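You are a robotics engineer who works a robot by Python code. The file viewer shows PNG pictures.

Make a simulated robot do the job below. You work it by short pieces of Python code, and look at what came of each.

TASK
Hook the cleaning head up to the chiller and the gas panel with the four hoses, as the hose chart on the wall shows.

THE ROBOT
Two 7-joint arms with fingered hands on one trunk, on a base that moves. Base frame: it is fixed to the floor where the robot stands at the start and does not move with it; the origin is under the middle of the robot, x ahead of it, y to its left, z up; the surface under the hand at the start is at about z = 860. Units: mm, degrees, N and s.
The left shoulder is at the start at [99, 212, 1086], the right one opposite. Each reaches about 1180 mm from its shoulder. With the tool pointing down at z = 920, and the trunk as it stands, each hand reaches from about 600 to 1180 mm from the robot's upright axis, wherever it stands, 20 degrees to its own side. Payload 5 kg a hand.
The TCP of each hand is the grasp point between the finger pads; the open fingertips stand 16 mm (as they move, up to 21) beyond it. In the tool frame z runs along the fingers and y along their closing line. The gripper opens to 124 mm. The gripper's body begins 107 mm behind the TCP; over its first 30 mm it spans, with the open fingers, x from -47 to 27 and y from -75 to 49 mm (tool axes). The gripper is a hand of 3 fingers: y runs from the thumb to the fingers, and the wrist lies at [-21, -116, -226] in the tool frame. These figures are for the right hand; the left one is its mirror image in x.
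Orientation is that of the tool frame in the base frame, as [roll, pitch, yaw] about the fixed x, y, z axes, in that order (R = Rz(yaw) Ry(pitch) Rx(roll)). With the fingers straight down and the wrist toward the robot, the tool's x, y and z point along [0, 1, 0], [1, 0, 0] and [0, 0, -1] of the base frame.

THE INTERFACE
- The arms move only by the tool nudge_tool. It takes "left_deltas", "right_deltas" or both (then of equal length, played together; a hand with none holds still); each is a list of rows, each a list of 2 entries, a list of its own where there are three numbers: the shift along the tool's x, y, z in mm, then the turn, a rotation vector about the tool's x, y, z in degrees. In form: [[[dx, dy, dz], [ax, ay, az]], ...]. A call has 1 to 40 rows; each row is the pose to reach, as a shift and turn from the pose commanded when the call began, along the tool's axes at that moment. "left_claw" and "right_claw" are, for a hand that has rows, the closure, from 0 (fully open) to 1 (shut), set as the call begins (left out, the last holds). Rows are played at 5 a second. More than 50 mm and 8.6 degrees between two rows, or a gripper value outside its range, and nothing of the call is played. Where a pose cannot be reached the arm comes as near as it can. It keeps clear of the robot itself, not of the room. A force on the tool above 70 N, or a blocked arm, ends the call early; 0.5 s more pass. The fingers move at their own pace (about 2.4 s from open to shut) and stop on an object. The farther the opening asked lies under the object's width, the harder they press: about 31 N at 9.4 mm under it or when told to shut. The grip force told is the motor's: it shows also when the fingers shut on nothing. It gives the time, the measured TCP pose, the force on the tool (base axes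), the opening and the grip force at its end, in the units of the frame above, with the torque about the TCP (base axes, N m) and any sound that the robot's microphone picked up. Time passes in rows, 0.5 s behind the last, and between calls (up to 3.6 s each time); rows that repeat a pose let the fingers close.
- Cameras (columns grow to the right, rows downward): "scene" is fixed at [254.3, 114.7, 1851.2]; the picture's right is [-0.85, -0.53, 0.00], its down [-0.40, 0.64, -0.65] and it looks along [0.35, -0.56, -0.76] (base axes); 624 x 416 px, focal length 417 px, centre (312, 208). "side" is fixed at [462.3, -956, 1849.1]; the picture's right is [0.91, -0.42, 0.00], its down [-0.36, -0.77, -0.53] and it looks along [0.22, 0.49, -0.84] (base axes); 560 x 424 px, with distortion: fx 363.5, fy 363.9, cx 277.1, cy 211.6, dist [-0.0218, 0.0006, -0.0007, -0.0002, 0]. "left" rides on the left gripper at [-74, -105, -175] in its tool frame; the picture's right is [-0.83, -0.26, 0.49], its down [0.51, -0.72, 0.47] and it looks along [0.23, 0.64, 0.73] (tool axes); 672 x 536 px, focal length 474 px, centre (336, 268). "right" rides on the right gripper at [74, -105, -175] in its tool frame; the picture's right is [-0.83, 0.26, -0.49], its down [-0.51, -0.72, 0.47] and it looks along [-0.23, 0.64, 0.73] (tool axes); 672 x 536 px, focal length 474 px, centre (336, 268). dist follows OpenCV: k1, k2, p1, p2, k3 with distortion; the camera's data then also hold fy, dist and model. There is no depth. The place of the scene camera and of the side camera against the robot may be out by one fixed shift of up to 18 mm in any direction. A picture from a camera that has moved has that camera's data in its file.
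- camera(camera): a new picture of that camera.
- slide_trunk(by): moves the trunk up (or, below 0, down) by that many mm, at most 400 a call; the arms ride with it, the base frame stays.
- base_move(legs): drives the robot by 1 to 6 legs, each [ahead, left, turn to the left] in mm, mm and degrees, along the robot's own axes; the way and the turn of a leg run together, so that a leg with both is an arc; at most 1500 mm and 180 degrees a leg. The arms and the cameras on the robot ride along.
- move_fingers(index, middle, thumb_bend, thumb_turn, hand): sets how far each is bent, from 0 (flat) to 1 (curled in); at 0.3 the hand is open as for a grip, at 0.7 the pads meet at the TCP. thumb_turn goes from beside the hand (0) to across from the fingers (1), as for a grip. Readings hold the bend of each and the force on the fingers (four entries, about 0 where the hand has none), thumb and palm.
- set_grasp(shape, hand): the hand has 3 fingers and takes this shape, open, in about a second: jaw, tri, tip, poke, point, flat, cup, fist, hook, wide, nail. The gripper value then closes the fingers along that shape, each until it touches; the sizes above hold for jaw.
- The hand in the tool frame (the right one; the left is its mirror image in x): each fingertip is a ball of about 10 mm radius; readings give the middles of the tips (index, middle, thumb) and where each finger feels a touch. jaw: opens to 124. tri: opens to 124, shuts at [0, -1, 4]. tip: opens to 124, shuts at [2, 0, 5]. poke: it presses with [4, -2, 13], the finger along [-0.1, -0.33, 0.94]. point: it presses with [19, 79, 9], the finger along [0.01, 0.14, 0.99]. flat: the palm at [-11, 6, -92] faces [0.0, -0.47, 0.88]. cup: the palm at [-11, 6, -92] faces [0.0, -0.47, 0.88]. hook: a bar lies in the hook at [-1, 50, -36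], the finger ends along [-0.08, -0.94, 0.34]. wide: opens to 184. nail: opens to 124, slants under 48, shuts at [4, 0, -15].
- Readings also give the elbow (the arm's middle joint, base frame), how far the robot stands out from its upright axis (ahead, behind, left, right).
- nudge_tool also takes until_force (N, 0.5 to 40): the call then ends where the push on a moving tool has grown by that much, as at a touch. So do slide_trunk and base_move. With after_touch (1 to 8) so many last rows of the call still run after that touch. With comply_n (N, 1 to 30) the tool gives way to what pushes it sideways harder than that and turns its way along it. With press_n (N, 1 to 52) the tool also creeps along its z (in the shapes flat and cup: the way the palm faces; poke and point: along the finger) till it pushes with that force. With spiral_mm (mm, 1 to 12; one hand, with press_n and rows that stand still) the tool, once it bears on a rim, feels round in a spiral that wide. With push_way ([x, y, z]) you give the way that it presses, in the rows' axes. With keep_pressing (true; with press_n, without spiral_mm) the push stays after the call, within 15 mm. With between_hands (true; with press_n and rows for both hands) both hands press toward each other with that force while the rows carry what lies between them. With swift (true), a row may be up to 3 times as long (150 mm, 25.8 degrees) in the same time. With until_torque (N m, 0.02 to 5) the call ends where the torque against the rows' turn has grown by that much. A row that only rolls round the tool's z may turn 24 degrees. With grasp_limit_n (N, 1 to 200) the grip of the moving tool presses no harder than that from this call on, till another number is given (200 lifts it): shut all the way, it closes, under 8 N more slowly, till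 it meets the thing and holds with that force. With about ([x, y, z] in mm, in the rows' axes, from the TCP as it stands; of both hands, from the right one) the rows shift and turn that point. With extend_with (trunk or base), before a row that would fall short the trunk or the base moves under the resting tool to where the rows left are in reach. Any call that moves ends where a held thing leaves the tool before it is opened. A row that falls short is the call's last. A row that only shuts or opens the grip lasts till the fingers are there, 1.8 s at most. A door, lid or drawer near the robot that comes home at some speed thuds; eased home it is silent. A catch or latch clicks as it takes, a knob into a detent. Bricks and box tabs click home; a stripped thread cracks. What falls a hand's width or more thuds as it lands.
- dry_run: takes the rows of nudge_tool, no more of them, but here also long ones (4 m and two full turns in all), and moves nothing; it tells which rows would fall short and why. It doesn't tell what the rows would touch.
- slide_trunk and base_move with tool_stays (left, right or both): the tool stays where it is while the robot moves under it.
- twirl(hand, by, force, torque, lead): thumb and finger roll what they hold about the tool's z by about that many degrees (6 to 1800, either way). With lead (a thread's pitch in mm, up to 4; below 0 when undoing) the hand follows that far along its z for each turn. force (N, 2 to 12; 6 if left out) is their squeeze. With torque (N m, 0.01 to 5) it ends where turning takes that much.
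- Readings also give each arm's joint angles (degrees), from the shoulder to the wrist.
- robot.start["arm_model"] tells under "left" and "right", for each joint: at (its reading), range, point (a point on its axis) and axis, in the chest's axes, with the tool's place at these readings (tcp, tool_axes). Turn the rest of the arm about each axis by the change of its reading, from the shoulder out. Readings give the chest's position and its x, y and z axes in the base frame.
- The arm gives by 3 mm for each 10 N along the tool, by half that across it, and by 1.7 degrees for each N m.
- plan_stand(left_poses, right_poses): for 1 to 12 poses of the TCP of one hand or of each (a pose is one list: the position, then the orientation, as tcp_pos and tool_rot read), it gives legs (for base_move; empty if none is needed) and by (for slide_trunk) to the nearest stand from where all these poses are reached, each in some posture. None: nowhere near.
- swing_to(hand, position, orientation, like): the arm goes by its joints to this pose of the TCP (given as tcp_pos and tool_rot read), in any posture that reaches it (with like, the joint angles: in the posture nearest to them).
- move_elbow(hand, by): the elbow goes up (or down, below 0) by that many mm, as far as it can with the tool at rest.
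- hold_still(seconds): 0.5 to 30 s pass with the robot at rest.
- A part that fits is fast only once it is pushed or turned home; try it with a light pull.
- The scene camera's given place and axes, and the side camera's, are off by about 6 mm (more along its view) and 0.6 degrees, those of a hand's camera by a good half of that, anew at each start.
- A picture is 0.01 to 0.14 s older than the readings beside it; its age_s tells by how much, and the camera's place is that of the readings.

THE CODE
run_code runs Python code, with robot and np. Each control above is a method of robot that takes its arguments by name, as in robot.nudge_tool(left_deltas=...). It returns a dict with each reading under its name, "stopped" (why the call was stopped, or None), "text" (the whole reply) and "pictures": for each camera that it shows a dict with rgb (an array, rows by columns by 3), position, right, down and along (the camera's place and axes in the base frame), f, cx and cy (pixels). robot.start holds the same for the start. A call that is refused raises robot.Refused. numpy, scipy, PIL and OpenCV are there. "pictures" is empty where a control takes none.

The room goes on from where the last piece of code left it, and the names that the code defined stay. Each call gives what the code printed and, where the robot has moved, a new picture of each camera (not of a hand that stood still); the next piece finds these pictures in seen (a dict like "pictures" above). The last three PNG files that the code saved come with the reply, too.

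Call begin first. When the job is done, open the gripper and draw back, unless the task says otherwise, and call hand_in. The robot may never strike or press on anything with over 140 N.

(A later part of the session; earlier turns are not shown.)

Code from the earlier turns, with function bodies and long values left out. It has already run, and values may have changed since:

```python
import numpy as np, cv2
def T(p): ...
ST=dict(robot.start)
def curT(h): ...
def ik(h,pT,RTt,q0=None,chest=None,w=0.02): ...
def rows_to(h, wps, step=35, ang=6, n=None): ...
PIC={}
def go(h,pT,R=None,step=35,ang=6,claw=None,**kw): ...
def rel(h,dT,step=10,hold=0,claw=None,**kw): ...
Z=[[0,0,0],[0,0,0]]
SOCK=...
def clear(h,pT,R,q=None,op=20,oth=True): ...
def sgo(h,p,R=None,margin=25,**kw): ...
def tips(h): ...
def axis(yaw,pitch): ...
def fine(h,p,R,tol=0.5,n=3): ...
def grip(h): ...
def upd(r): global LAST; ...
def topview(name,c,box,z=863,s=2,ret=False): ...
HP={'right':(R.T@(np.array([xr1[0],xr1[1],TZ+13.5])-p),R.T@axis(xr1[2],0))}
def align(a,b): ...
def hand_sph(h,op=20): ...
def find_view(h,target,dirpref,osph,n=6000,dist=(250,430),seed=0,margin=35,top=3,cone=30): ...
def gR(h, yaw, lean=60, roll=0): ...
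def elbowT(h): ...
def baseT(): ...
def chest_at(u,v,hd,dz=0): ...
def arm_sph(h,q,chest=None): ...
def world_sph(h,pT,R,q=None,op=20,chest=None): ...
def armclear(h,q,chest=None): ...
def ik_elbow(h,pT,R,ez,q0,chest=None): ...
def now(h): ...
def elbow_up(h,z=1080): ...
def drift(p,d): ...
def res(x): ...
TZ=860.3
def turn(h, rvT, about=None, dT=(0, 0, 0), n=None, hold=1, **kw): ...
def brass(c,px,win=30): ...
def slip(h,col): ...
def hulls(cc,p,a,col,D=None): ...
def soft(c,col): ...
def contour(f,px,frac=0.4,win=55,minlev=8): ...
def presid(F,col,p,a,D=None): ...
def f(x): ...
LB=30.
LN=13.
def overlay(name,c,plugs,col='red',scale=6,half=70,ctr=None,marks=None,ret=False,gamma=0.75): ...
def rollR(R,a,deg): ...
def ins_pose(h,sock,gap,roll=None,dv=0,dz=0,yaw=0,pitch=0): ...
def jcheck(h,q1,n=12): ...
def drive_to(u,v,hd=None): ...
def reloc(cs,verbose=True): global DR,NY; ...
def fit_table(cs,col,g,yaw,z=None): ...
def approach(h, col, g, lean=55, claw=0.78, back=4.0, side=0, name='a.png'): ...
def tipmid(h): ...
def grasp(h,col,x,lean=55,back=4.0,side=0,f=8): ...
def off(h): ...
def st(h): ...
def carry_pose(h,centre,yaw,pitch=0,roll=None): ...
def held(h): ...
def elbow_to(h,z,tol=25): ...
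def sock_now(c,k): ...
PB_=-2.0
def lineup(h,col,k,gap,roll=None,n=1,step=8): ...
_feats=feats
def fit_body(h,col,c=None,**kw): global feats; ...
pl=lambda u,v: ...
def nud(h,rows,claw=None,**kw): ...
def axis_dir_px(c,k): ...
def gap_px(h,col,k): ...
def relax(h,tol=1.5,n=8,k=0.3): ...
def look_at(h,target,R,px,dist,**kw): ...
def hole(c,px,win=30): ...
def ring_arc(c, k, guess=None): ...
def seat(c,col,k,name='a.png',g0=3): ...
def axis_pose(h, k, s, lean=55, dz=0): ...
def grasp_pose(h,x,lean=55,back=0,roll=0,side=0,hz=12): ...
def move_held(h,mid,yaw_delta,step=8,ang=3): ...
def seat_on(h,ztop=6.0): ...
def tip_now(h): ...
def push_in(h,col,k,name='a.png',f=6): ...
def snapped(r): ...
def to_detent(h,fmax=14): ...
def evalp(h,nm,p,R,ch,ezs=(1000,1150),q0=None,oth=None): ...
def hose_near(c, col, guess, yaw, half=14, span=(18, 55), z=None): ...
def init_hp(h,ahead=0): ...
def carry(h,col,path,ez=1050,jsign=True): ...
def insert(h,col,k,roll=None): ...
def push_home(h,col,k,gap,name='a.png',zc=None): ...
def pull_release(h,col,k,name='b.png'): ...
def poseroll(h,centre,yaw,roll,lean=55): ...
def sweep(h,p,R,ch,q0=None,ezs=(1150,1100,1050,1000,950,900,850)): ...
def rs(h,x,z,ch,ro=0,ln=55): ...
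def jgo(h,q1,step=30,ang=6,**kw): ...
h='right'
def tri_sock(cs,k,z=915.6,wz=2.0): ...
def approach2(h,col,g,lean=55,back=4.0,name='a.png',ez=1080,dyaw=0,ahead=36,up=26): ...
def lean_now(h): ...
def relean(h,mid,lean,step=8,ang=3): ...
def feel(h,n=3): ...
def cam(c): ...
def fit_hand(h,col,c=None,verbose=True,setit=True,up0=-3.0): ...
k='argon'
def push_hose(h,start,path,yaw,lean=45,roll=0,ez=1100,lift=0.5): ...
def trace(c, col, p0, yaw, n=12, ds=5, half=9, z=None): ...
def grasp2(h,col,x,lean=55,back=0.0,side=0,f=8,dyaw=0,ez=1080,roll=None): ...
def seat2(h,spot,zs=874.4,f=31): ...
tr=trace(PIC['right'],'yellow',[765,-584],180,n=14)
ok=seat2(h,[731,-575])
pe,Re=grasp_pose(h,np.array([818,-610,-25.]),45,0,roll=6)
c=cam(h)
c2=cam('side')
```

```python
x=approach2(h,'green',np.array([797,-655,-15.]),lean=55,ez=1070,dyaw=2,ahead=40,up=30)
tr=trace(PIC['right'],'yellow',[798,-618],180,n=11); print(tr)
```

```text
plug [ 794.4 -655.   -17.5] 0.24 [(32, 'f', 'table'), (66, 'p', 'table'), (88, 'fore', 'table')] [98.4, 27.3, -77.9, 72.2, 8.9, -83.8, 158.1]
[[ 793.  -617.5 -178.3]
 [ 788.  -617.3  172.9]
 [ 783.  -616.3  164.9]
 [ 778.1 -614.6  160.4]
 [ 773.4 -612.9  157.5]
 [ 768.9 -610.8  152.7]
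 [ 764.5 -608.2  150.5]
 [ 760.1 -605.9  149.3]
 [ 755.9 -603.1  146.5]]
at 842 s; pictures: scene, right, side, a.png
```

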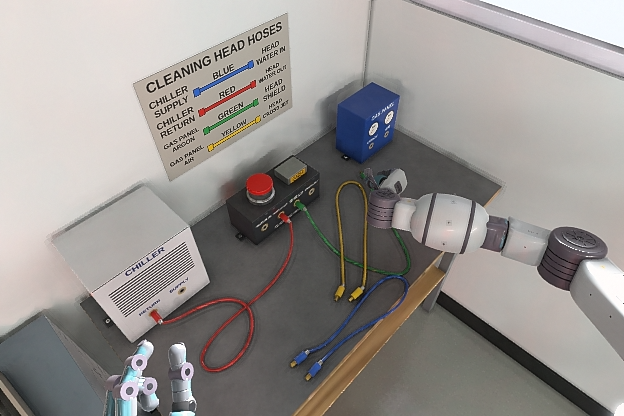

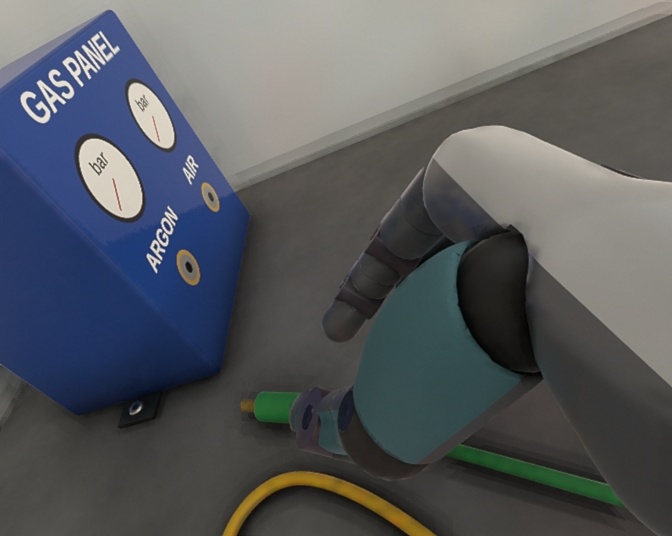

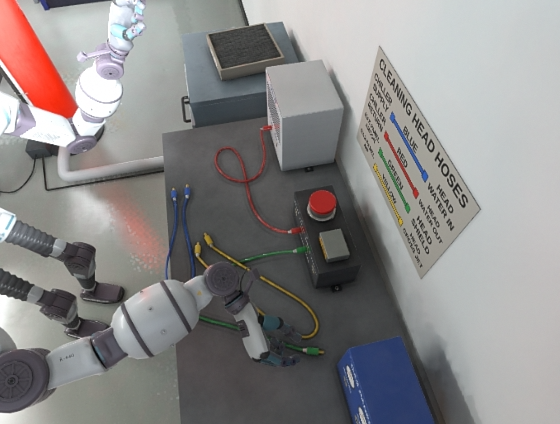

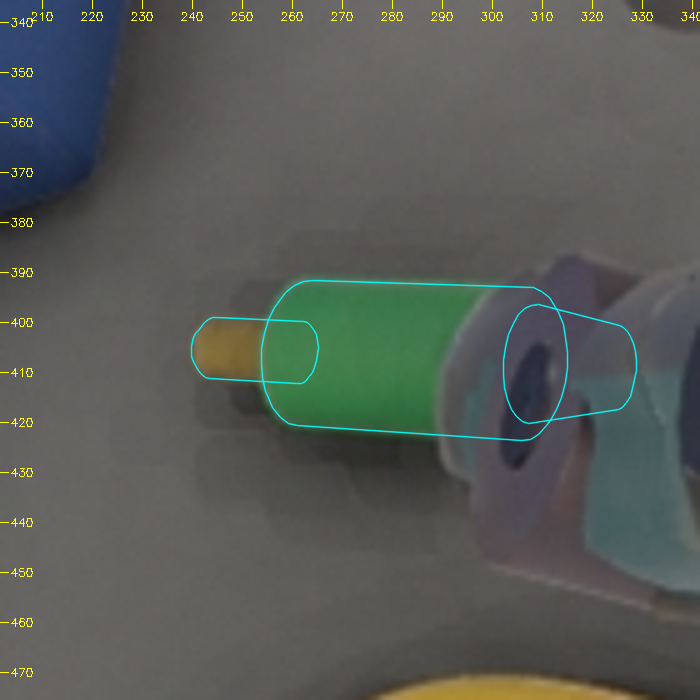

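```python
def seat2(h,spot,dyaw=0,zs=874.4,f=31):
    m=tipmid(h)
    if m[2]<885: rel(h,[0,0,886.5-m[2]],step=4.5)
    move_held(h,[spot[0],spot[1],886.5],dyaw,step=12,ang=5)
    e=np.r_[spot[:2],879.2]-tipmid(h); rel(h,e,step=3,hold=1); st(h)
    if not held(h): return False
    e=np.r_[spot[:2],zs]-tipmid(h); e[:2]=0; R0=curT(h)[1]
    rows=[[[float(v) for v in R0.T@e*t],[0,0,0]] for t in (0.1,.25,.45,.65,.85,1,1,1)]
    nud(h,rows,claw=0.875,grasp_limit_n=3); st(h)
    dz=zs-tipmid(h)[2]
    if abs(dz)>0.8: rel(h,[0,0,dz],step=1,hold=1); st(h)
    nud(h,[Z]*4,claw=1.0,grasp_limit_n=14); st(h)
    rel(h,[0,0,13],step=3.5,claw=1.0,grasp_limit_n=f); st(h)
    o=off(h); return o is not None and abs(np.mean(o))<2.2
nud(h,[Z]*3,claw=0.81)
ok=grasp2(h,'green',x,lean=55,back=0,side=1,dyaw=0,ez=1070)
if ok: ok=seat2(h,[773.4,-612],19)
if ok:
    ft=np.array(ST[h+'_fingertips']); HP[h]=((ft[0]+ft[2])/2+HP[h][1]*1,HP[h][1])
    move_held(h,[790,-744,892],-2,step=20); st(h)
    c,p,a,pts=fit_hand(h,'green'); print(lean_now(h))
    for gap in (22,14):
        o=lineup(h,'green',k,gap,0 if gap==22 else None,step=10)
    overlay('b.png',o[0],[(o[1],o[2])],'green',half=70,scale=6)
    pw,Rw=ins_pose(h,k,5,None,pitch=PB_); go(h,pw,Rw,step=4,ang=2)
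    d=push_in(h,'green',k,f=5); print(d,now(h))
```

```text
STOP: stopped in row 10 (right hand): the force on the tool changed by as much as was asked; the comm
down [ 786.5 -676.5  871.2] [ 801.4 -634.4  873.3] None [(0, 'f', 'table'), (33, 'p', 'table'), (55, 'f', 'gas')] [98.2, 19.5, -76.4, 56.9, 8.7, -79.6, 160.2]
w 9.4 gf 7.8 touch [[1.2, 6.3, 7.3], None, [-1.1, -8.4, 5.1]] ff [6.2, 0.0, 0.0, 0.0, 7.1, 0.0] tips [[4.6, 12.2, 5.0], [-13.0, -2.6, -71.3], [0.5, -17.6, 2.6]]
ahead 0.3786874204486978 mid z 875.0265859109717
mid [ 772.9 -612.4  882.7] F [ 0.2 -0.8 -0.6] off [-2.8, -2.8] w 10.9 gf 8.3 6.8 6.4
mid [ 772.4 -614.1  873.8] F [ 0.2 -2.2  2.1] off [-0.1, -2.2] w 13.1 gf 0.1 3.1 0.5
mid [ 772.4 -613.8  874.2] F [-0.4 -2.9  1.5] off [-0.7, -1.5] w 11.5 gf 13.8 14.2 11.8
mid [ 773.  -612.2  885.6] F [-0.  -0.3 -0.5] off [-1.4, -1.7] w 7.9 gf 14.0 13.2 12.5
mid [ 789.  -741.9  891.3] F [0.1 0.6 0.1] off [-0.7, -1.5] w 8.6 gf 13.7 13.0 12.9
in hand [ 3.3 -1.6  8.8] [0.752, -0.148, 0.642] ahead 3.2 side -0.5 up -0.7 | yaw 2.0 pitch 14.5 tip [ 819.9 -741.8  897.2] res 0.19 93 63
54.76103924271829
in hand [2.  0.6 4.6] [0.809, -0.128, 0.574] ahead -0.9 side 0.3 up 0.6 | yaw -0.9 pitch 3.3 tip [ 823.7 -747.1  921.1] res 0.24 95 65
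argon socket [ 846.1 -745.6  916.8] moved [ 0.  -0.6  0.1] dia px 49.9 -> mm 24.1
  tip-sock [-22.4  -1.6   4.3] off [-1.4, -0.9] w 8.6 [(39, 'f', 'gas'), (48, 'f', 'table')]
in hand [1.8 0.8 5. ] [0.833, -0.102, 0.543] ahead -0.1 side 0.5 up 0.5 | yaw -0.8 pitch 0.1 tip [ 830.8 -745.9  918.3] res 0.27 103 64
ring not found
  tip-sock [-15.2  -0.3   1.5] off [-1.4, -1.7] w 8.6 [(32, 'f', 'gas'), (47, 'f', 'table')]
STOP: stopped in row 4 (right hand): the held thing left the tool; the commanded pose is now the meas
Traceback (most recent call last):
  File "code133", line 12, in fit_hand
    old=HP[h]; o=_fit_hand0(h,col,c,verbose,setit,0.3 if h=='right' else up0)
                 ~~~~~~~~~~^^^^^^^^^^^^^^^^^^^^^^^^^^^^^^^^^^^^^^^^^^^^^^^^^^
  File "code49", line 29, in fit_hand
    s=least_squares(f,x,loss='soft_l1',f_scale=1.5 if it==0 else .6); x=s.x
  File "code49", line 26, in f
    ct,at=mk(x); r=presid(F,col,pT+R@ct,R@at)
                   ~~~~~~^^^^^^^^^^^^^^^^^^^^
  File "code47", line 35, in presid
    return np.concatenate(o)
           ~~~~~~~~~~~~~~^^^
ValueError: need at least one array to concatenate
at 865 s; pictures: scene, right, side, b.png
```

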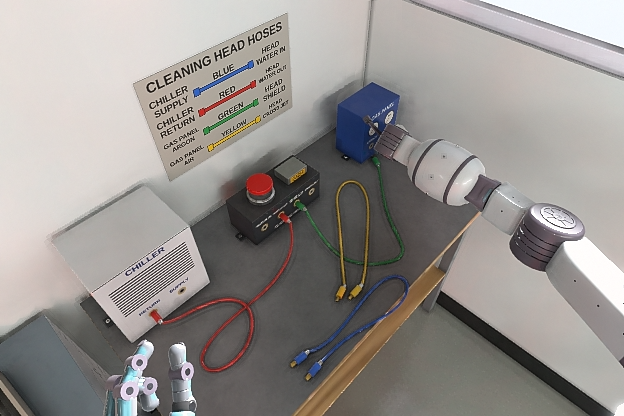

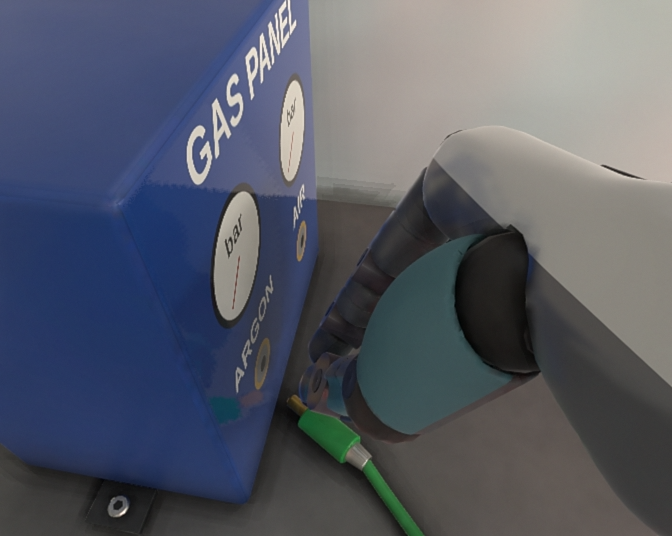

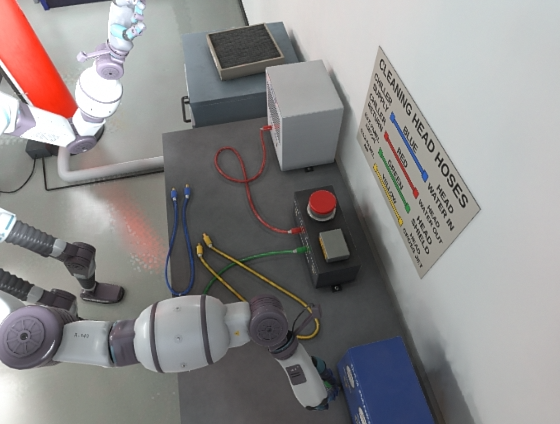

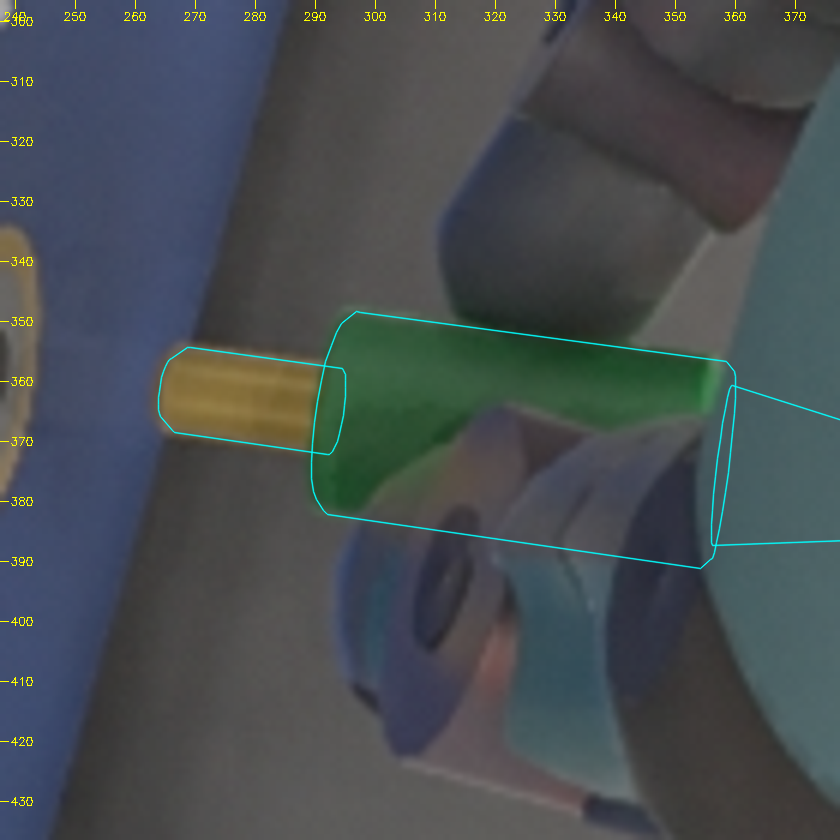

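```python
feats=_feats
rel(h,[-45,0,20],step=10); sgo(h,[690,-690,990],gR(h,0,50)); elbow_to(h,1100,40)
def fs(tag=''): print(tag,'bend',ST[h+'_bend'],'tips',ST[h+'_fingertips'],'w',ST[h+'_width'],'gf',ST[h+'_gripper_force'],'ff',ST[h+'_finger forces'],ST[h+'_shape'])
fs('shut'); 
for cl in (0.88,0.78): nud(h,[Z]*5,claw=cl,grasp_limit_n=10); fs(cl)
c=cam(h); topview('a.png',c,(700,880,-820,-520),s=3)
for m in (0.9,0.8,0.75,0.7,0.65,0.6,0.5,0.3,0.15,0.0):
    r=upd(robot.move_fingers(middle=m,hand=h)); fs(m)
print(r['text'])
```

```text
shut bend [0.7, 1.0, 0.71, 1.0] tips [[3.1, 5.7, 5.5], [-13.3, -2.5, -70.6], [-0.8, -6.8, 3.6]] w 0.2 gf 30.3 ff [0.1, 0.1, 0.0, 0.0, 0.0, 0.0] tip
0.88 bend [0.64, 0.93, 0.65, 1.0] tips [[2.5, 17.8, 6.1], [-13.2, -5.0, -57.0], [-0.1, -18.1, 2.4]] w 14.4 gf 0.1 ff [0.1, 0.0, 0.1, 0.0, 0.0, 0.0] tip
0.78 bend [0.6, 0.93, 0.61, 1.0] tips [[2.0, 22.7, 5.5], [-13.2, -3.5, -57.0], [-0.2, -23.7, 2.4]] w 25.0 gf 0.1 ff [0.0, 0.1, 0.0, 0.1, 0.0, 0.0] tip
0.9 bend [0.6, 0.93, 0.61, 1.0] tips [[2.0, 22.7, 5.5], [-13.2, -12.0, -56.3], [-0.2, -23.7, 2.4]] w 32.6 gf 0.1 ff [0.0, 0.0, 0.1, 0.0, 0.0, 0.0] fingers
0.8 bend [0.6, 0.88, 0.61, 1.0] tips [[1.3, 24.1, 5.8], [-13.2, -10.6, -44.3], [-0.2, -23.7, 2.4]] w 32.8 gf 0.0 ff [0.1, 0.0, 0.1, 0.0, 0.1, 0.0] fingers
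0.75 bend [0.6, 0.84, 0.61, 1.0] tips [[1.3, 24.1, 5.8], [-13.8, -8.2, -33.3], [-0.2, -23.7, 2.4]] w 32.8 gf 0.0 ff [0.1, 0.0, 0.0, 0.0, 0.1, 0.0] fingers
0.7 bend [0.6, 0.8, 0.61, 1.0] tips [[1.1, 23.2, 6.1], [-13.4, -4.0, -21.6], [-0.2, -23.7, 2.4]] w 32.6 gf 0.0 ff [0.0, 0.0, 0.1, 0.0, 0.0, 0.1] fingers
0.65 bend [0.59, 0.75, 0.61, 1.0] tips [[1.7, 23.9, 6.1], [-13.8, 4.5, -11.7], [-0.2, -23.7, 2.4]] w 33.0 gf 0.1 ff [0.0, 0.1, 0.0, 0.1, 0.1, 0.0] fingers
0.6 bend [0.6, 0.69, 0.61, 1.0] tips [[1.7, 23.9, 6.1], [-16.2, 18.0, -2.0], [-0.2, -23.7, 2.4]] w 33.0 gf 0.1 ff [0.1, 0.1, 0.0, 0.0, 0.1, 0.0] fingers
0.5 bend [0.6, 0.51, 0.61, 1.0] tips [[2.1, 22.8, 4.9], [-14.7, 39.5, 5.2], [-0.2, -23.7, 2.4]] w 32.8 gf 0.0 ff [0.0, 0.0, 0.1, 0.0, 0.0, 0.1] fingers
0.3 bend [0.6, 0.33, 0.61, 1.0] tips [[2.1, 22.8, 4.9], [-16.6, 65.7, 4.3], [-0.2, -23.7, 2.4]] w 32.8 gf 0.1 ff [0.0, 0.1, 0.0, 0.0, 0.0, 0.0] fingers
0.15 bend [0.6, 0.2, 0.51, 1.0] tips [[2.1, 22.8, 4.9], [-15.6, 94.2, -1.3], [-0.2, -23.7, 2.4]] w 32.8 gf 0.1 ff [0.1, 0.1, 0.0, 0.1, 0.1, 0.1] fingers
0.0 bend [0.6, 0.08, 0.49, 1.0] tips [[2.1, 22.8, 4.9], [-15.2, 118.7, -14.8], [-0.2, -23.7, 2.4]] w 32.8 gf 0.1 ff [0.0, 0.0, 0.1, 0.0, 0.1, 0.0] fingers
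clock: 884.0
left_tcp_pos: [535.6, 38.4, 1332.0]
left_tool_rot: [65.9, 32.9, 15.0]
left_contact_force: [-0.3, 0.1, 0.5]
left_mean force: [0.05, 0.13, 0.05]
left_wrist_torque: [0.0, -0.01, 0.0]
left_width: 29.0
left_gripper_force: 0.1
left_shape: tip
left_bend: [0.61, 0.93, 0.61, 1.0]
left_finger forces: [0.0, 0.1, 0.1, 0.1, 0.1, 0.0]
left_fingertips: [[-1.8, 23.0, 5.3], [11.9, -3.6, -57.1], [0.0, -23.3, 2.8]]
left_joint angles: [27.0, 30.8, 36.1, 137.8, 19.7, -8.3, 78.1]
left_elbow: [172.2, 309.4, 807.3]
right_tcp_pos: [516.8, -823.7, 991.6]
right_tool_rot: [-179.8, -49.7, -13.3]
right_contact_force: [0.0, 0.4, 0.2]
right_mean force: [-0.06, 0.1, -0.16]
right_wrist_torque: [-0.03, 0.0, -0.02]
right_width: 32.8
right_gripper_force: 0.1
right_shape: fingers
right_bend: [0.6, 0.08, 0.49, 1.0]
right_finger forces: [0.0, 0.0, 0.1, 0.0, 0.1, 0.0]
right_fingertips: [[2.1, 22.8, 4.9], [-15.2, 118.7, -14.8], [-0.2, -23.7, 2.4]]
right_joint angles: [101.1, 44.2, -73.4, 89.0, 20.9, -72.8, 138.2]
right_elbow: [-77.6, -711.3, 1102.0]
trunk travel left (down, up): [-404.0, 160.0]
robot x, y, heading: [-160.9, -44.2, -32.8]
stands out: [1026.0, 270.0, 590.0, 611.0]
chest position: [-108.4, -75.2, 1218.4]
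chest axes: [[0.734, -0.4689, -0.4912], [0.5384, 0.8427, 0.0], [0.4139, -0.2644, 0.871]]
at 884 s; pictures: scene, right, side, a.png
```

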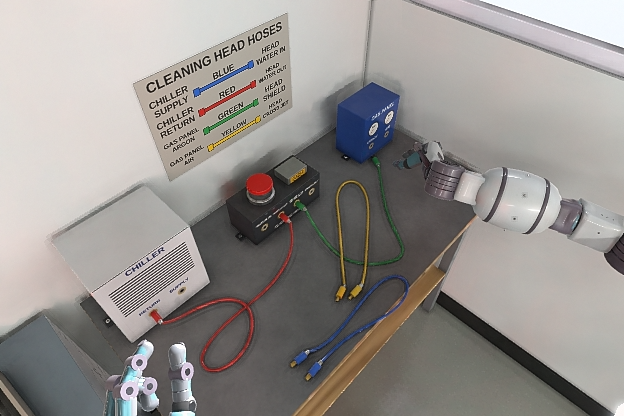

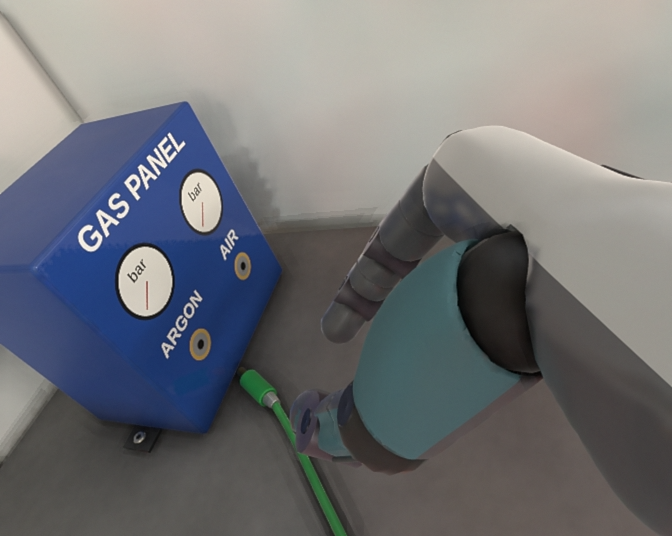

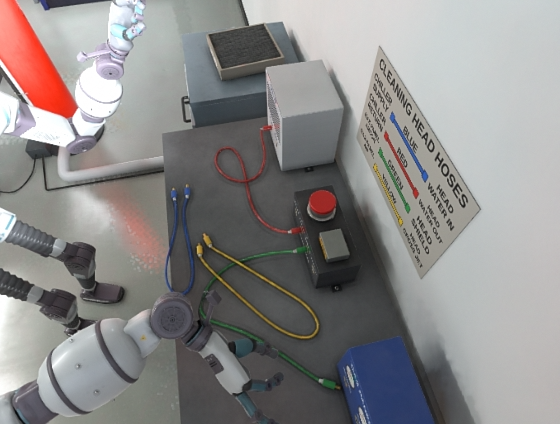

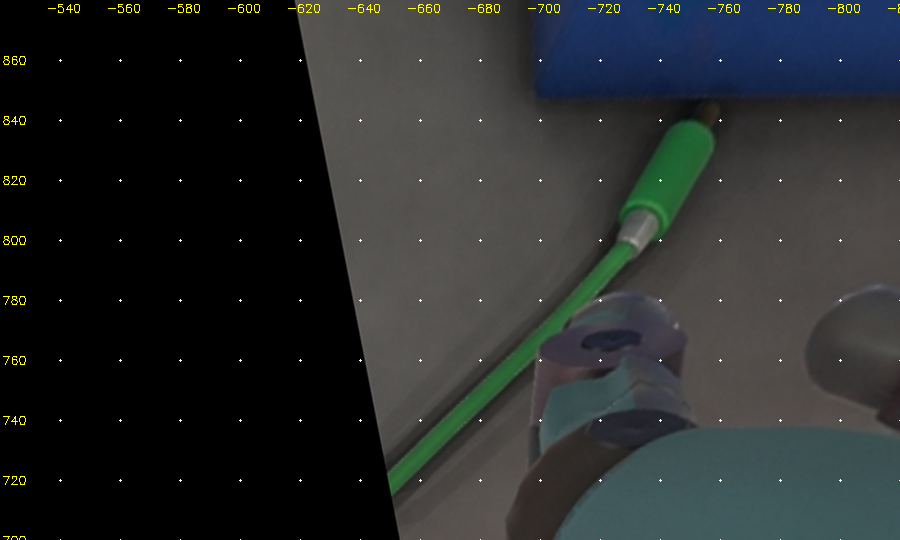

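```python
upd(robot.set_grasp(shape='tip',hand=h)); nud(h,[Z]*12,claw=0.8,grasp_limit_n=10); fs()
sgo(h,[725,-635,925],gR(h,0,52)); elbow_to(h,1080,40); upd(robot.hold_still(seconds=.6))
c=cam(h); tr=trace(c,'yellow',[798,-618],180,n=11); print(tr); topview('b.png',c,(700,880,-800,-520),s=3)
x=approach2(h,'green',np.array([820,-741,-28.]),lean=55,ez=1070,dyaw=8,ahead=40,up=30)
pg,Rg=grasp_pose(h,x+[0,0,8],55,2,side=1,roll=3); print(clear(h,pg,Rg,ik(h,pg,Rg)[0],23))
```

```text
bend [0.61, 0.93, 0.62, 1.0] tips [[1.6, 21.6, 4.9], [-12.7, -4.0, -57.9], [-0.8, -23.1, 3.4]] w 26.6 gf 0.0 ff [0.1, 0.1, 0.0, 0.0, 0.0, 0.0] tip
[[ 793.  -618.3  178.9]
 [ 788.  -617.8  170.9]
 [ 783.  -616.7  165.2]
 [ 778.2 -615.2  161.8]
 [ 773.5 -613.6  159.5]
 [ 768.8 -611.7  156.7]
 [ 764.3 -609.6  154.1]
 [ 759.8 -607.3  151.9]
 [ 755.4 -604.9  149.6]]
plug [ 813.2 -738.8  -29.8] 0.47 [(30, 'f', 'table'), (46, 'f', 'gas'), (65, 'p', 'table')] [99.2, 22.6, -73.7, 55.6, 7.4, -79.2, 155.5]
[(1, 'f', 'table'), (15, 'f', 'gas'), (34, 'p', 'table')]
at 893 s; pictures: scene, right, side, b.png, a.png
```

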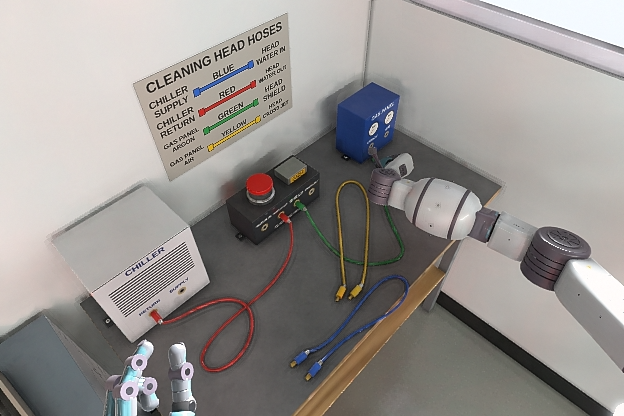

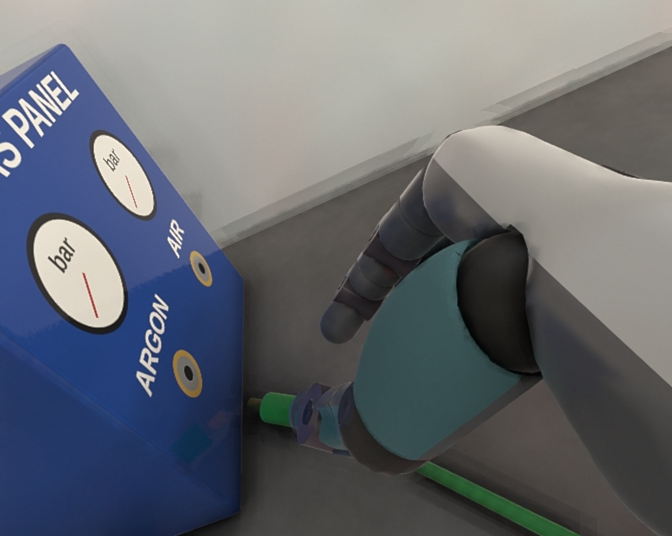

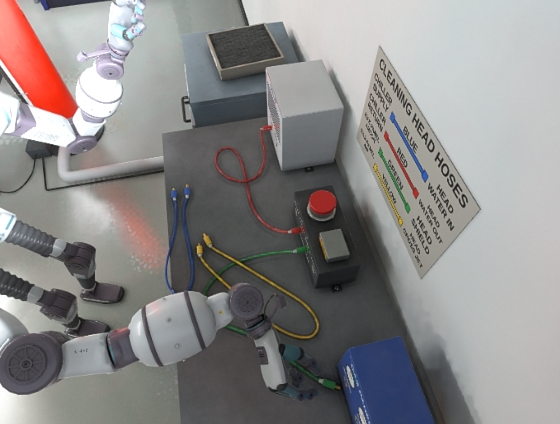

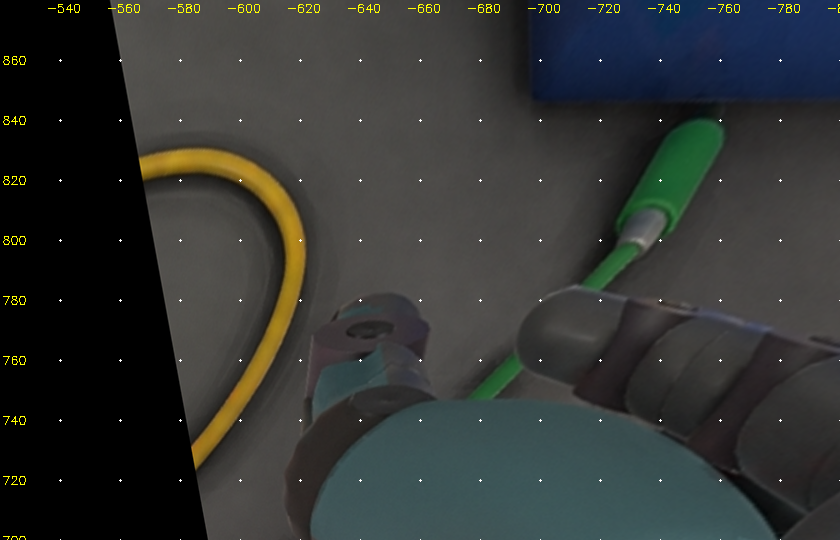

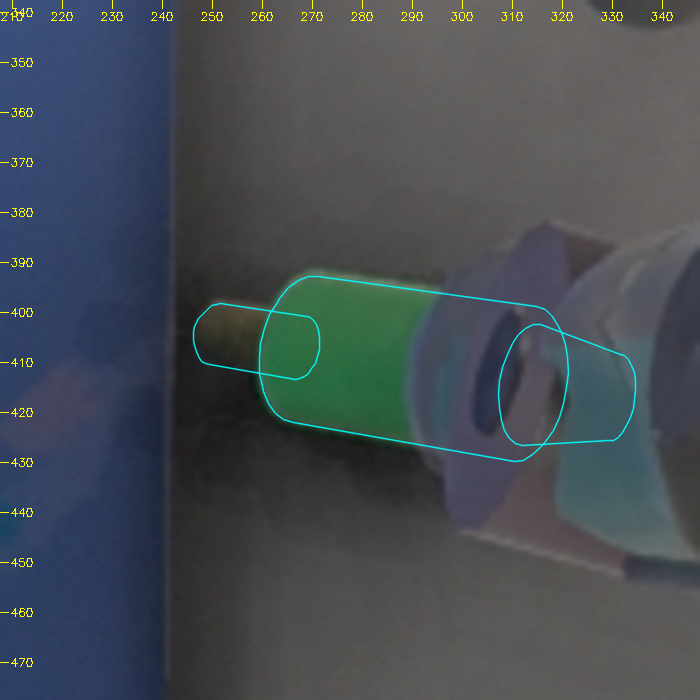

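```python
def offm(h,n=2):
    o=[]
    for i in range(n):
        if i: nud(h,[Z])
        if off(h): o.append(np.mean(off(h)))
    return float(np.mean(o)) if o else None
def press_seat(h,spot,zs):
    e=np.r_[spot[:2],882.5]-tipmid(h); rel(h,e,step=3,hold=1)
    r=rel(h,[0,0,873-tipmid(h)[2]],step=1.5,until_force=2.5); st(h)
    if not held(h): return None
    e=np.array([0,0,zs-tipmid(h)[2]])+[0,0,0.15*max(0,T(ST[h+'_contact_force'])[2])]; R0=curT(h)[1]
    rows=[[[float(v) for v in R0.T@e*t],[0,0,0]] for t in (0.1,.25,.45,.65,.85,1,1)]
    nud(h,rows,claw=0.88,grasp_limit_n=3); st(h)
    dz=zs-tipmid(h)[2]
    if abs(dz)>0.9: rel(h,[0,0,dz],step=1,hold=1); st(h)
    nud(h,[Z]*4,claw=1.0,grasp_limit_n=14); st(h); o1=off(h)
    rel(h,[0,0,12],step=4); st(h)
    if not held(h) or off(h) is None: return None
    return offm(h,3)
def seat3(h,spot,dyaw=0,zs=873.9):
    m=tipmid(h)
    if m[2]<885: rel(h,[0,0,886.5-m[2]],step=4.5)
    move_held(h,[spot[0],spot[1],886.5],dyaw,step=12,ang=5)
    for i in range(3):
        o=press_seat(h,spot,zs); print('SEAT',i,o)
        if o is None: return False
        if -0.75<o<0.9: return True
        zs=max(873.2,zs+np.clip(o*0.8,-.7,1.5))
    return False
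ok=grasp2(h,'green',x,lean=56,back=0,side=1,dyaw=5,ez=1070,f=7)
if ok:
    rel(h,[0,0,1.5],step=2); z=tipmid(h)[2]
    move_held(h,[778,-660,z],22,step=14,ang=5); st(h)
    ok=held(h) and seat3(h,[773.5,-612.5],7)
if ok:
    ft=np.array(ST[h+'_fingertips']); HP[h]=((ft[0]+ft[2])/2+HP[h][1]*1,HP[h][1])
    move_held(h,[795,-745,882],-2,step=20); st(h)
    c,p,a,pts=fit_hand(h,'green'); print(lean_now(h)); overlay('b.png',c,[(p,a)],'green',half=70,scale=6)
print(ok)
```

```text
STOP: stopped in row 10 (right hand): the force on the tool changed by as much as was asked; the comm
down [ 804.  -761.4  872.2] [ 822.7 -720.1  873.3] [[-4.8, 23.7, 16.2], None, None] [(2, 'f', 'table'), (12, 'f', 'gas'), (33, 'p', 'table')] [100.3, 12.7, -72.7, 35.2, 6.3, -71.3, 159.0]
w 11.3 gf 3.1 touch [[1.4, 4.6, 7.2], None, [-1.9, -10.0, 5.1]] ff [2.5, 0.1, 0.0, 0.1, 2.8, 0.0] tips [[2.6, 13.7, 3.9], [-12.2, -3.9, -64.1], [0.2, -20.0, 2.5]]
ahead -0.5413935067572068 mid z 874.6092504449377
mid [ 777.7 -662.3  874.7] F [ 0.1  0.2 -0.1] off [-2.7, -3.2] w 12.9 gf 3.0 2.5 2.3
STOP: stopped in row 5 (right hand): the held thing left the tool; the commanded pose is now the meas
STOP: stopped in row 6 (right hand): the force on the tool changed by as much as was asked; the comma
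mid [ 774.3 -611.1  875. ] F [-0.3  0.3  1.7] off None w 0.0 gf 7.1 0.1 0.1
SEAT 0 None
False
at 908 s; pictures: scene, right, side
```

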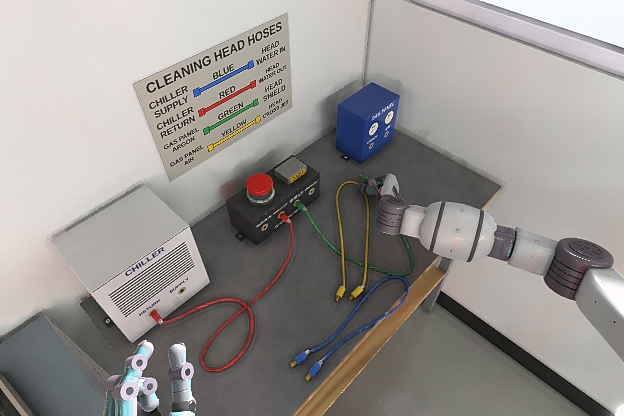

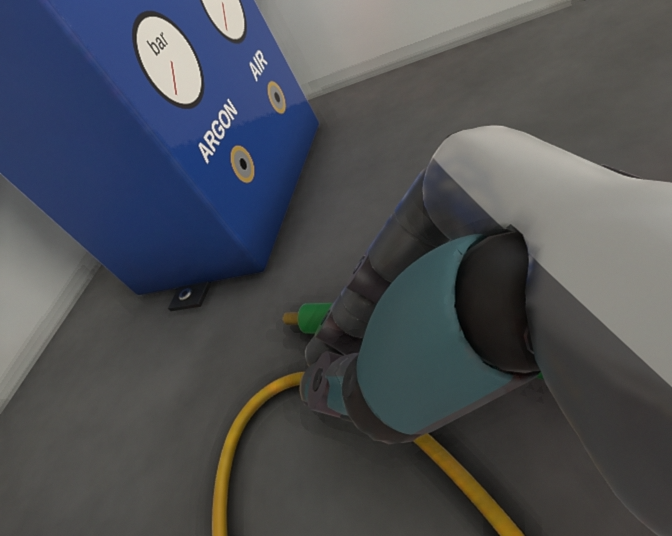

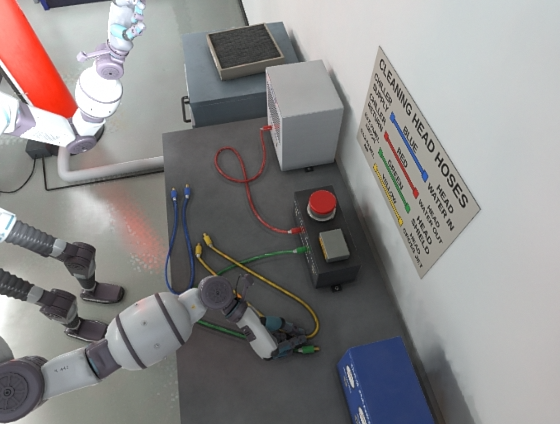

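```python
rel(h,[0,0,30],step=10,claw=0.8,grasp_limit_n=10)
sgo(h,[730,-640,920],gR(h,0,52)); elbow_to(h,1080,40); upd(robot.hold_still(seconds=.6))
c=cam(h); topview('b.png',c,(700,880,-800,-520),s=3)
x,e=fit_table([c],'green',[793,-648],-5); print(x,e)
x=approach2(h,'green',x,lean=55,ez=1070,dyaw=2,ahead=40,up=30)
tr=trace(PIC['right'],'yellow',[798,-618],180,n=11); print(tr)
```

```text
[ 784.  -648.4   -6.9] 0.14
plug [ 783.6 -647.5   -6.6] 0.17 [(32, 'f', 'table'), (68, 'p', 'table'), (90, 'w', 'table')] [99.0, 32.9, -80.4, 78.6, 10.4, -77.5, 155.9]
[[ 793.  -616.6  180. ]
 [ 788.  -616.3  172.6]
 [ 783.  -615.3  166.1]
 [ 778.1 -613.9  162. ]
 [ 773.4 -612.2  158.3]
 [ 768.8 -610.2  155.6]
 [ 764.3 -608.   154.1]
 [ 759.8 -605.8  151.4]
 [ 755.5 -603.2  149.3]]
at 915 s; pictures: scene, right, side, b.png, a.png
```

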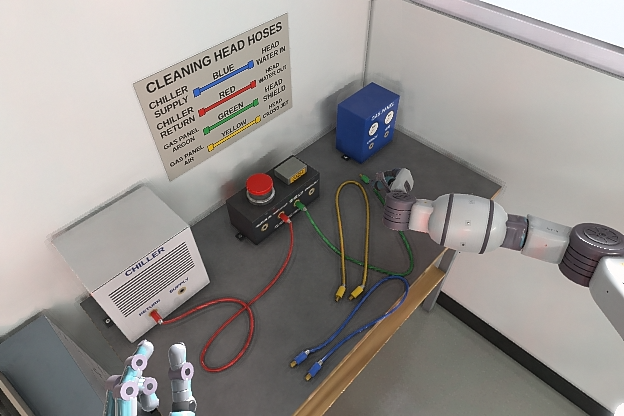

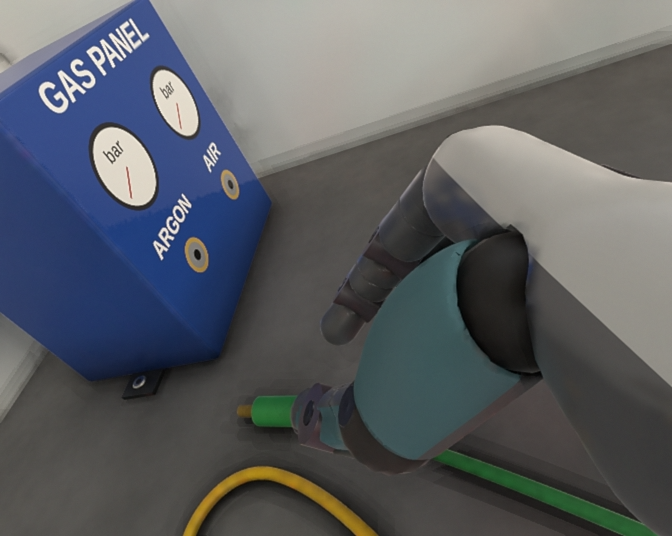

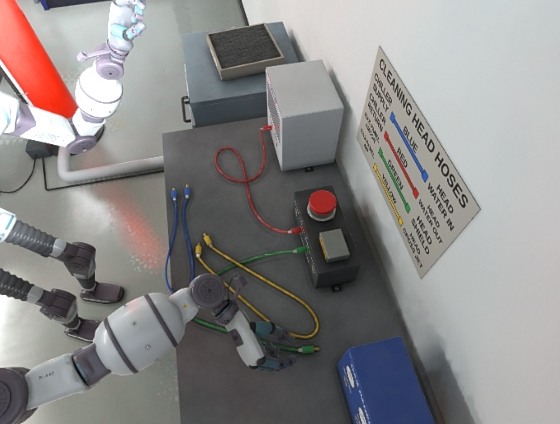

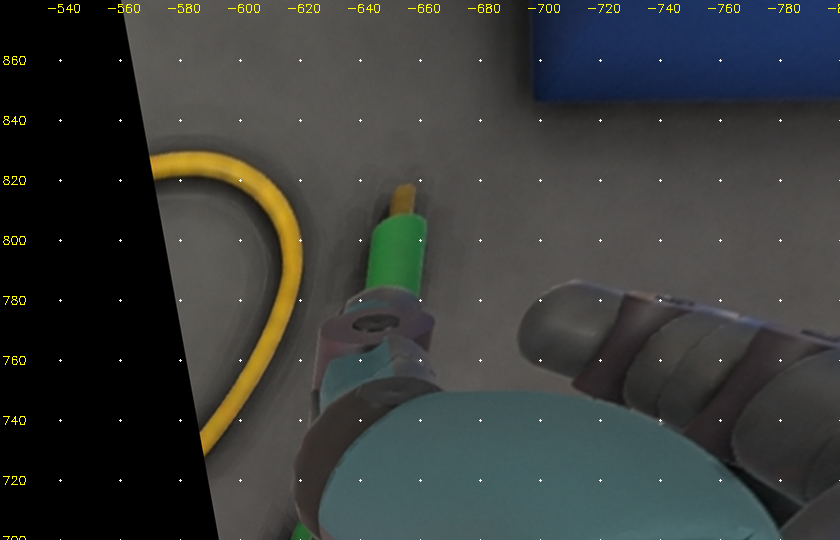

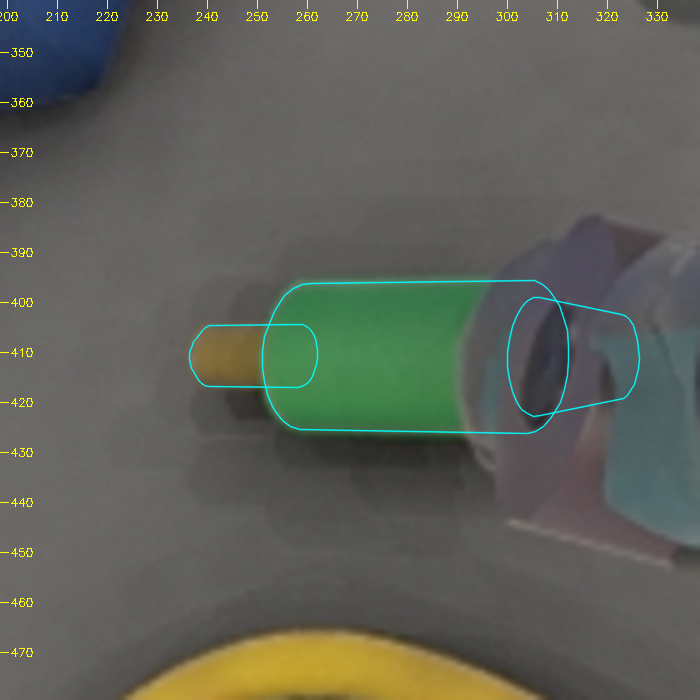

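```python
def grasp2(h,col,x,lean=55,back=0.0,side=-1,f=8,dyaw=0,ez=1080,roll=None,press=1.0):
    roll=(-1.5 if h=='left' else 3.0) if roll is None else roll
    pg,Rg=grasp_pose(h,np.array(x)+[0,0,dyaw],lean,back,side=side,hz=12,roll=roll)
    sgo(h,pg+[0,0,20],Rg,margin=2,step=15); elbow_to(h,ez,30); fine(h,pg+[0,0,20],Rg,tol=.8,n=2)
    r=rel(h,[0,0,-25],step=2.5,until_force=2.0); t=tips(h); print('down',t[0],t[2],r.get(h+'_touch'),now(h),ST[h+'_joint angles'])
    if tipmid(h)[2]>TZ+15: print('stopped high'); return False
    R0=curT(h)[1]; nud(h,[[[float(v) for v in R0.T@np.array([0,0,-press*t])],[0,0,0]] for t in (0,.3,.6,1,1,1)],claw=1.0,grasp_limit_n=f); grip(h)
    p,R=curT(h); a=axis(x[2],0); m=tipmid(h); c=np.r_[x[:2],TZ+8]; n=np.cross([0,0,1],a); c=c+n*((m-c)@n)
    HP[h]=(R.T@(c-p),R.T@a); print('ahead',(c-m)@a,'mid z',m[2])
    return ST[h+'_width']>7
nud(h,[Z]*4,claw=0.84); fs()
ok=grasp2(h,'green',x,lean=57,back=0,side=-0.7,dyaw=0,ez=1070,f=8)
if ok: ok=seat3(h,[773.4,-611.2],9)
if ok:
    ft=np.array(ST[h+'_fingertips']); HP[h]=((ft[0]+ft[2])/2+HP[h][1]*1,HP[h][1])
    move_held(h,[795,-745,883],-2,step=20); st(h)
    c,p,a,pts=fit_hand(h,'green'); print(lean_now(h)); overlay('b.png',c,[(p,a)],'green',half=70,scale=6)
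print(ok)
```

```text
bend [0.63, 0.93, 0.63, 1.0] tips [[2.1, 20.5, 5.2], [-12.4, -3.8, -57.2], [-0.5, -20.8, 2.0]] w 22.9 gf 0.1 ff [0.0, 0.0, 0.1, 0.0, 0.0, 0.0] tip
STOP: stopped in row 10 (right hand): the force on the tool changed by as much as was asked; the comm
down [ 781.1 -661.6  874.3] [ 784.2 -631.3  874. ] [[0.1, 8.9, 5.7], None, [-1.2, -7.0, 4.5]] [(1, 'f', 'table'), (31, 'p', 'table'), (58, 'w', 'table')] [95.8, 26.4, -76.1, 67.0, 7.2, -71.8, 157.4]
w 13.0 gf 8.3 touch [[0.3, 7.3, 6.2], None, [-2.2, -8.0, 6.4]] ff [4.7, 0.1, 0.0, 0.0, 4.5, 0.1] tips [[2.7, 15.1, 4.6], [-12.3, -3.0, -68.4], [1.0, -16.5, 3.0]]
ahead 0.8373919554279219 mid z 874.1920146295271
STOP: stopped in row 4 (right hand): the force on the tool changed by as much as was asked; the comma
mid [ 773.7 -611.9  880. ] F [1.7 0.1 1. ] off [-3.1, -3.5] w 12.5 gf 4.5 3.3 2.8
mid [ 772.9 -611.2  873.6] F [0.5 0.2 2.5] off [1.1, -2.0] w 13.9 gf 0.1 2.2 1.3
mid [ 772.8 -610.   872.9] F [ 1.6 -0.9  1.9] off [0.2, -1.9] w 11.7 gf 11.0 7.1 5.9
mid [ 772.6 -610.9  886.2] F [ 0.6 -0.2  0.1] off [0.1, -1.0] w 13.6 gf 6.3 5.9 5.6
SEAT 0 -0.2333333333333333
mid [ 796.1 -741.9  882. ] F [-0.2 -0.8 -0.1] off [0.3, -1.9] w 10.9 gf 6.3 4.8 5.0
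in hand [6.  3.  6.8] [0.665, -0.063, 0.744] ahead 3.7 side 1.9 up 1.3 | yaw -1.7 pitch 8.4 tip [ 827.1 -746.9  886.9] res 0.30 89 56
56.47573885831948
True
at 935 s; pictures: scene, right, side, b.png
```

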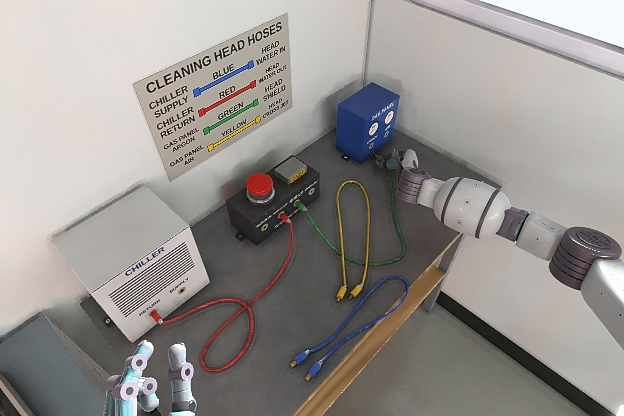

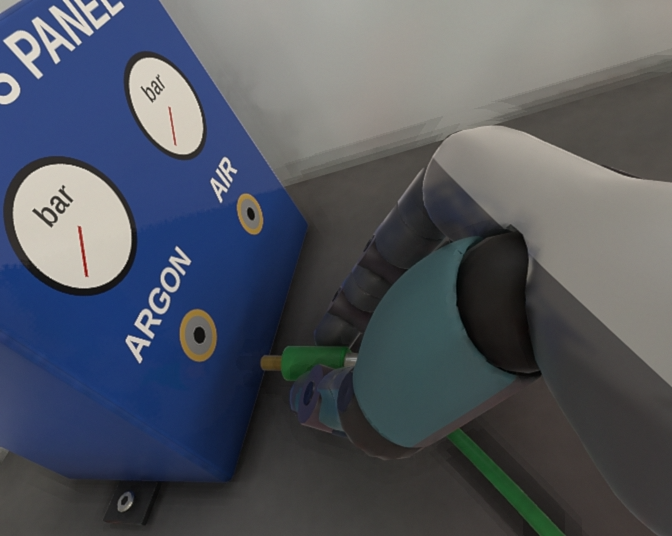

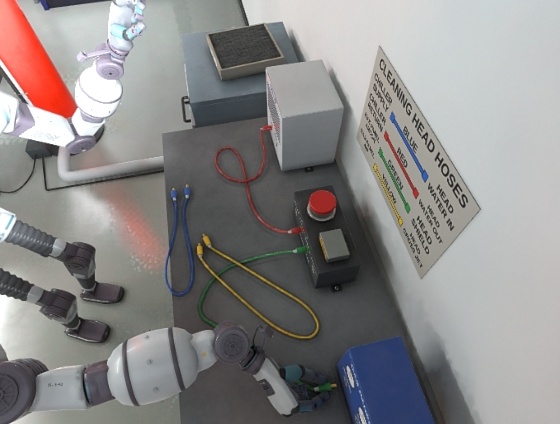

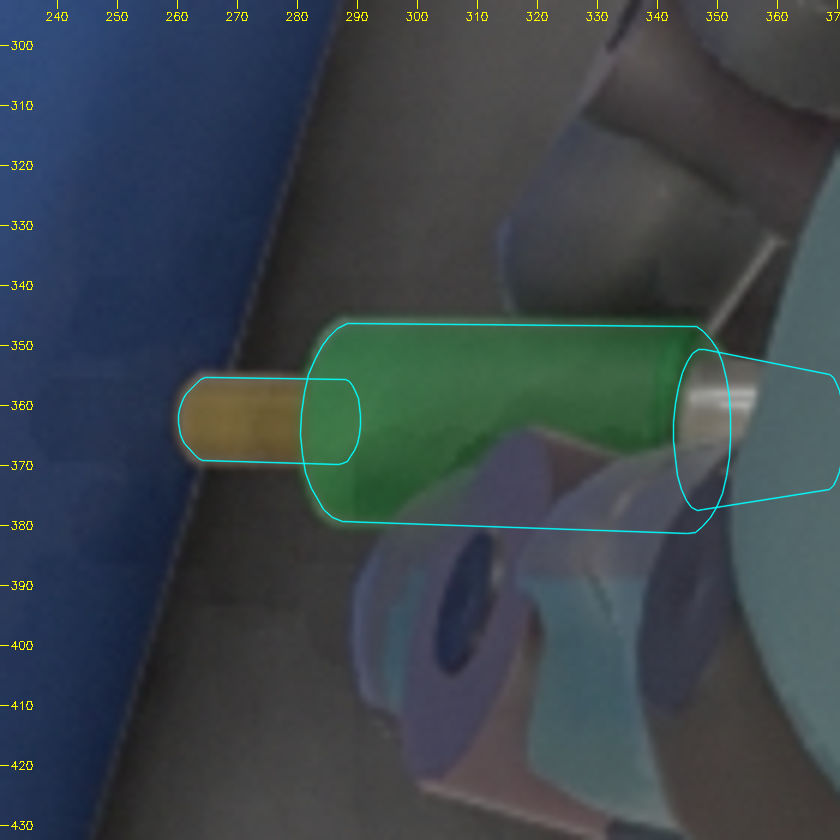

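```python
def quick_insert(h,col,k,roll=0,f1=18):
    pw,Rw=ins_pose(h,k,17,roll,pitch=-4); go(h,pw,Rw,step=9,ang=3,claw=1.0,grasp_limit_n=f1)
    for i in range(2):
        c,p,a,pts=fit_hand(h,col,up0=-1); s0=SOCK[k].copy()
        if sock_now(c,k) is not None and np.linalg.norm(SOCK[k]-s0)>4: SOCK[k]=s0
        e=p+a*(LB/2+LN)-SOCK[k]; print('  tip-sock',e,'off',off(h),'w',ST[h+'_width'],lean_now(h))
        overlay('b.png',c,[(p,a)],col,half=70,scale=6)
        if i==0:
            pw,Rw=ins_pose(h,k,13,None,pitch=PB_); go(h,pw,Rw,step=3,ang=2)
    pw,Rw=ins_pose(h,k,4,None,pitch=PB_); rows=rows_to(h,[(pw,Rw)],4,2); nud(h,rows+[rows[-1]],claw=1.0,grasp_limit_n=31); print('  err',curT(h)[0]-pw)
    return push_in(h,col,k,f=5)
d=quick_insert(h,'green','argon'); print(d,now(h))
```

```text
in hand [ 4.6 -1.5  7. ] [0.682, -0.063, 0.728] ahead 3.6 side -2.3 up -0.6 | yaw 0.4 pitch -2.5 tip [ 828.5 -744.4  917.5] res 0.40 94 56
argon socket [ 846.1 -743.9  915.8] moved [-0.   1.7 -1. ] dia px 48.6 -> mm 24.0
  tip-sock [-17.5  -0.6   1.7] off [1.2, -0.5] w 14.1 44.3000894251725
in hand [5.7 1.2 7. ] [0.689, -0.084, 0.72] ahead 4.9 side 0.9 up 0.5 | yaw 1.5 pitch -1.5 tip [ 833.5 -744.8  914.8] res 0.45 93 57
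argon socket [ 846.1 -745.3  914.4] moved [ 0.  -1.4 -1.3] dia px 48.8 -> mm 23.9
  tip-sock [-12.6   0.5   0.4] off [0.4, -0.5] w 12.8 44.80079089320235
  err [0.8 0.8 2.6]
STOP: stopped in row 9 (right hand): the force on the tool changed by as much as was asked; the comma
in hand [3.4 0.2 5.9] [0.706, -0.097, 0.701] ahead 2.9 side -0.3 up -0.3 | yaw 1.4 pitch -0.4 tip [ 848.7 -744.4  915.6] res 0.16 93 0
depth 2.6 tip-hole 3D [2.6 1.4 3.4] on plane [-0.   4.3  8.1]
mid [ 818.3 -744.5  916.6] F [-2.3 -0.6 -0.9] off [0.2, -1.1] w 11.0 gf 29.7 26.9 27.0
(np.float64(2.6350625932221625), array([ 0. , -4.3, -8.1])) [(17, 'f', 'gas'), (44, 'f', 'table'), (67, 'p', 'gas')]
at 941 s; pictures: scene, right, side, b.png, a.png
```

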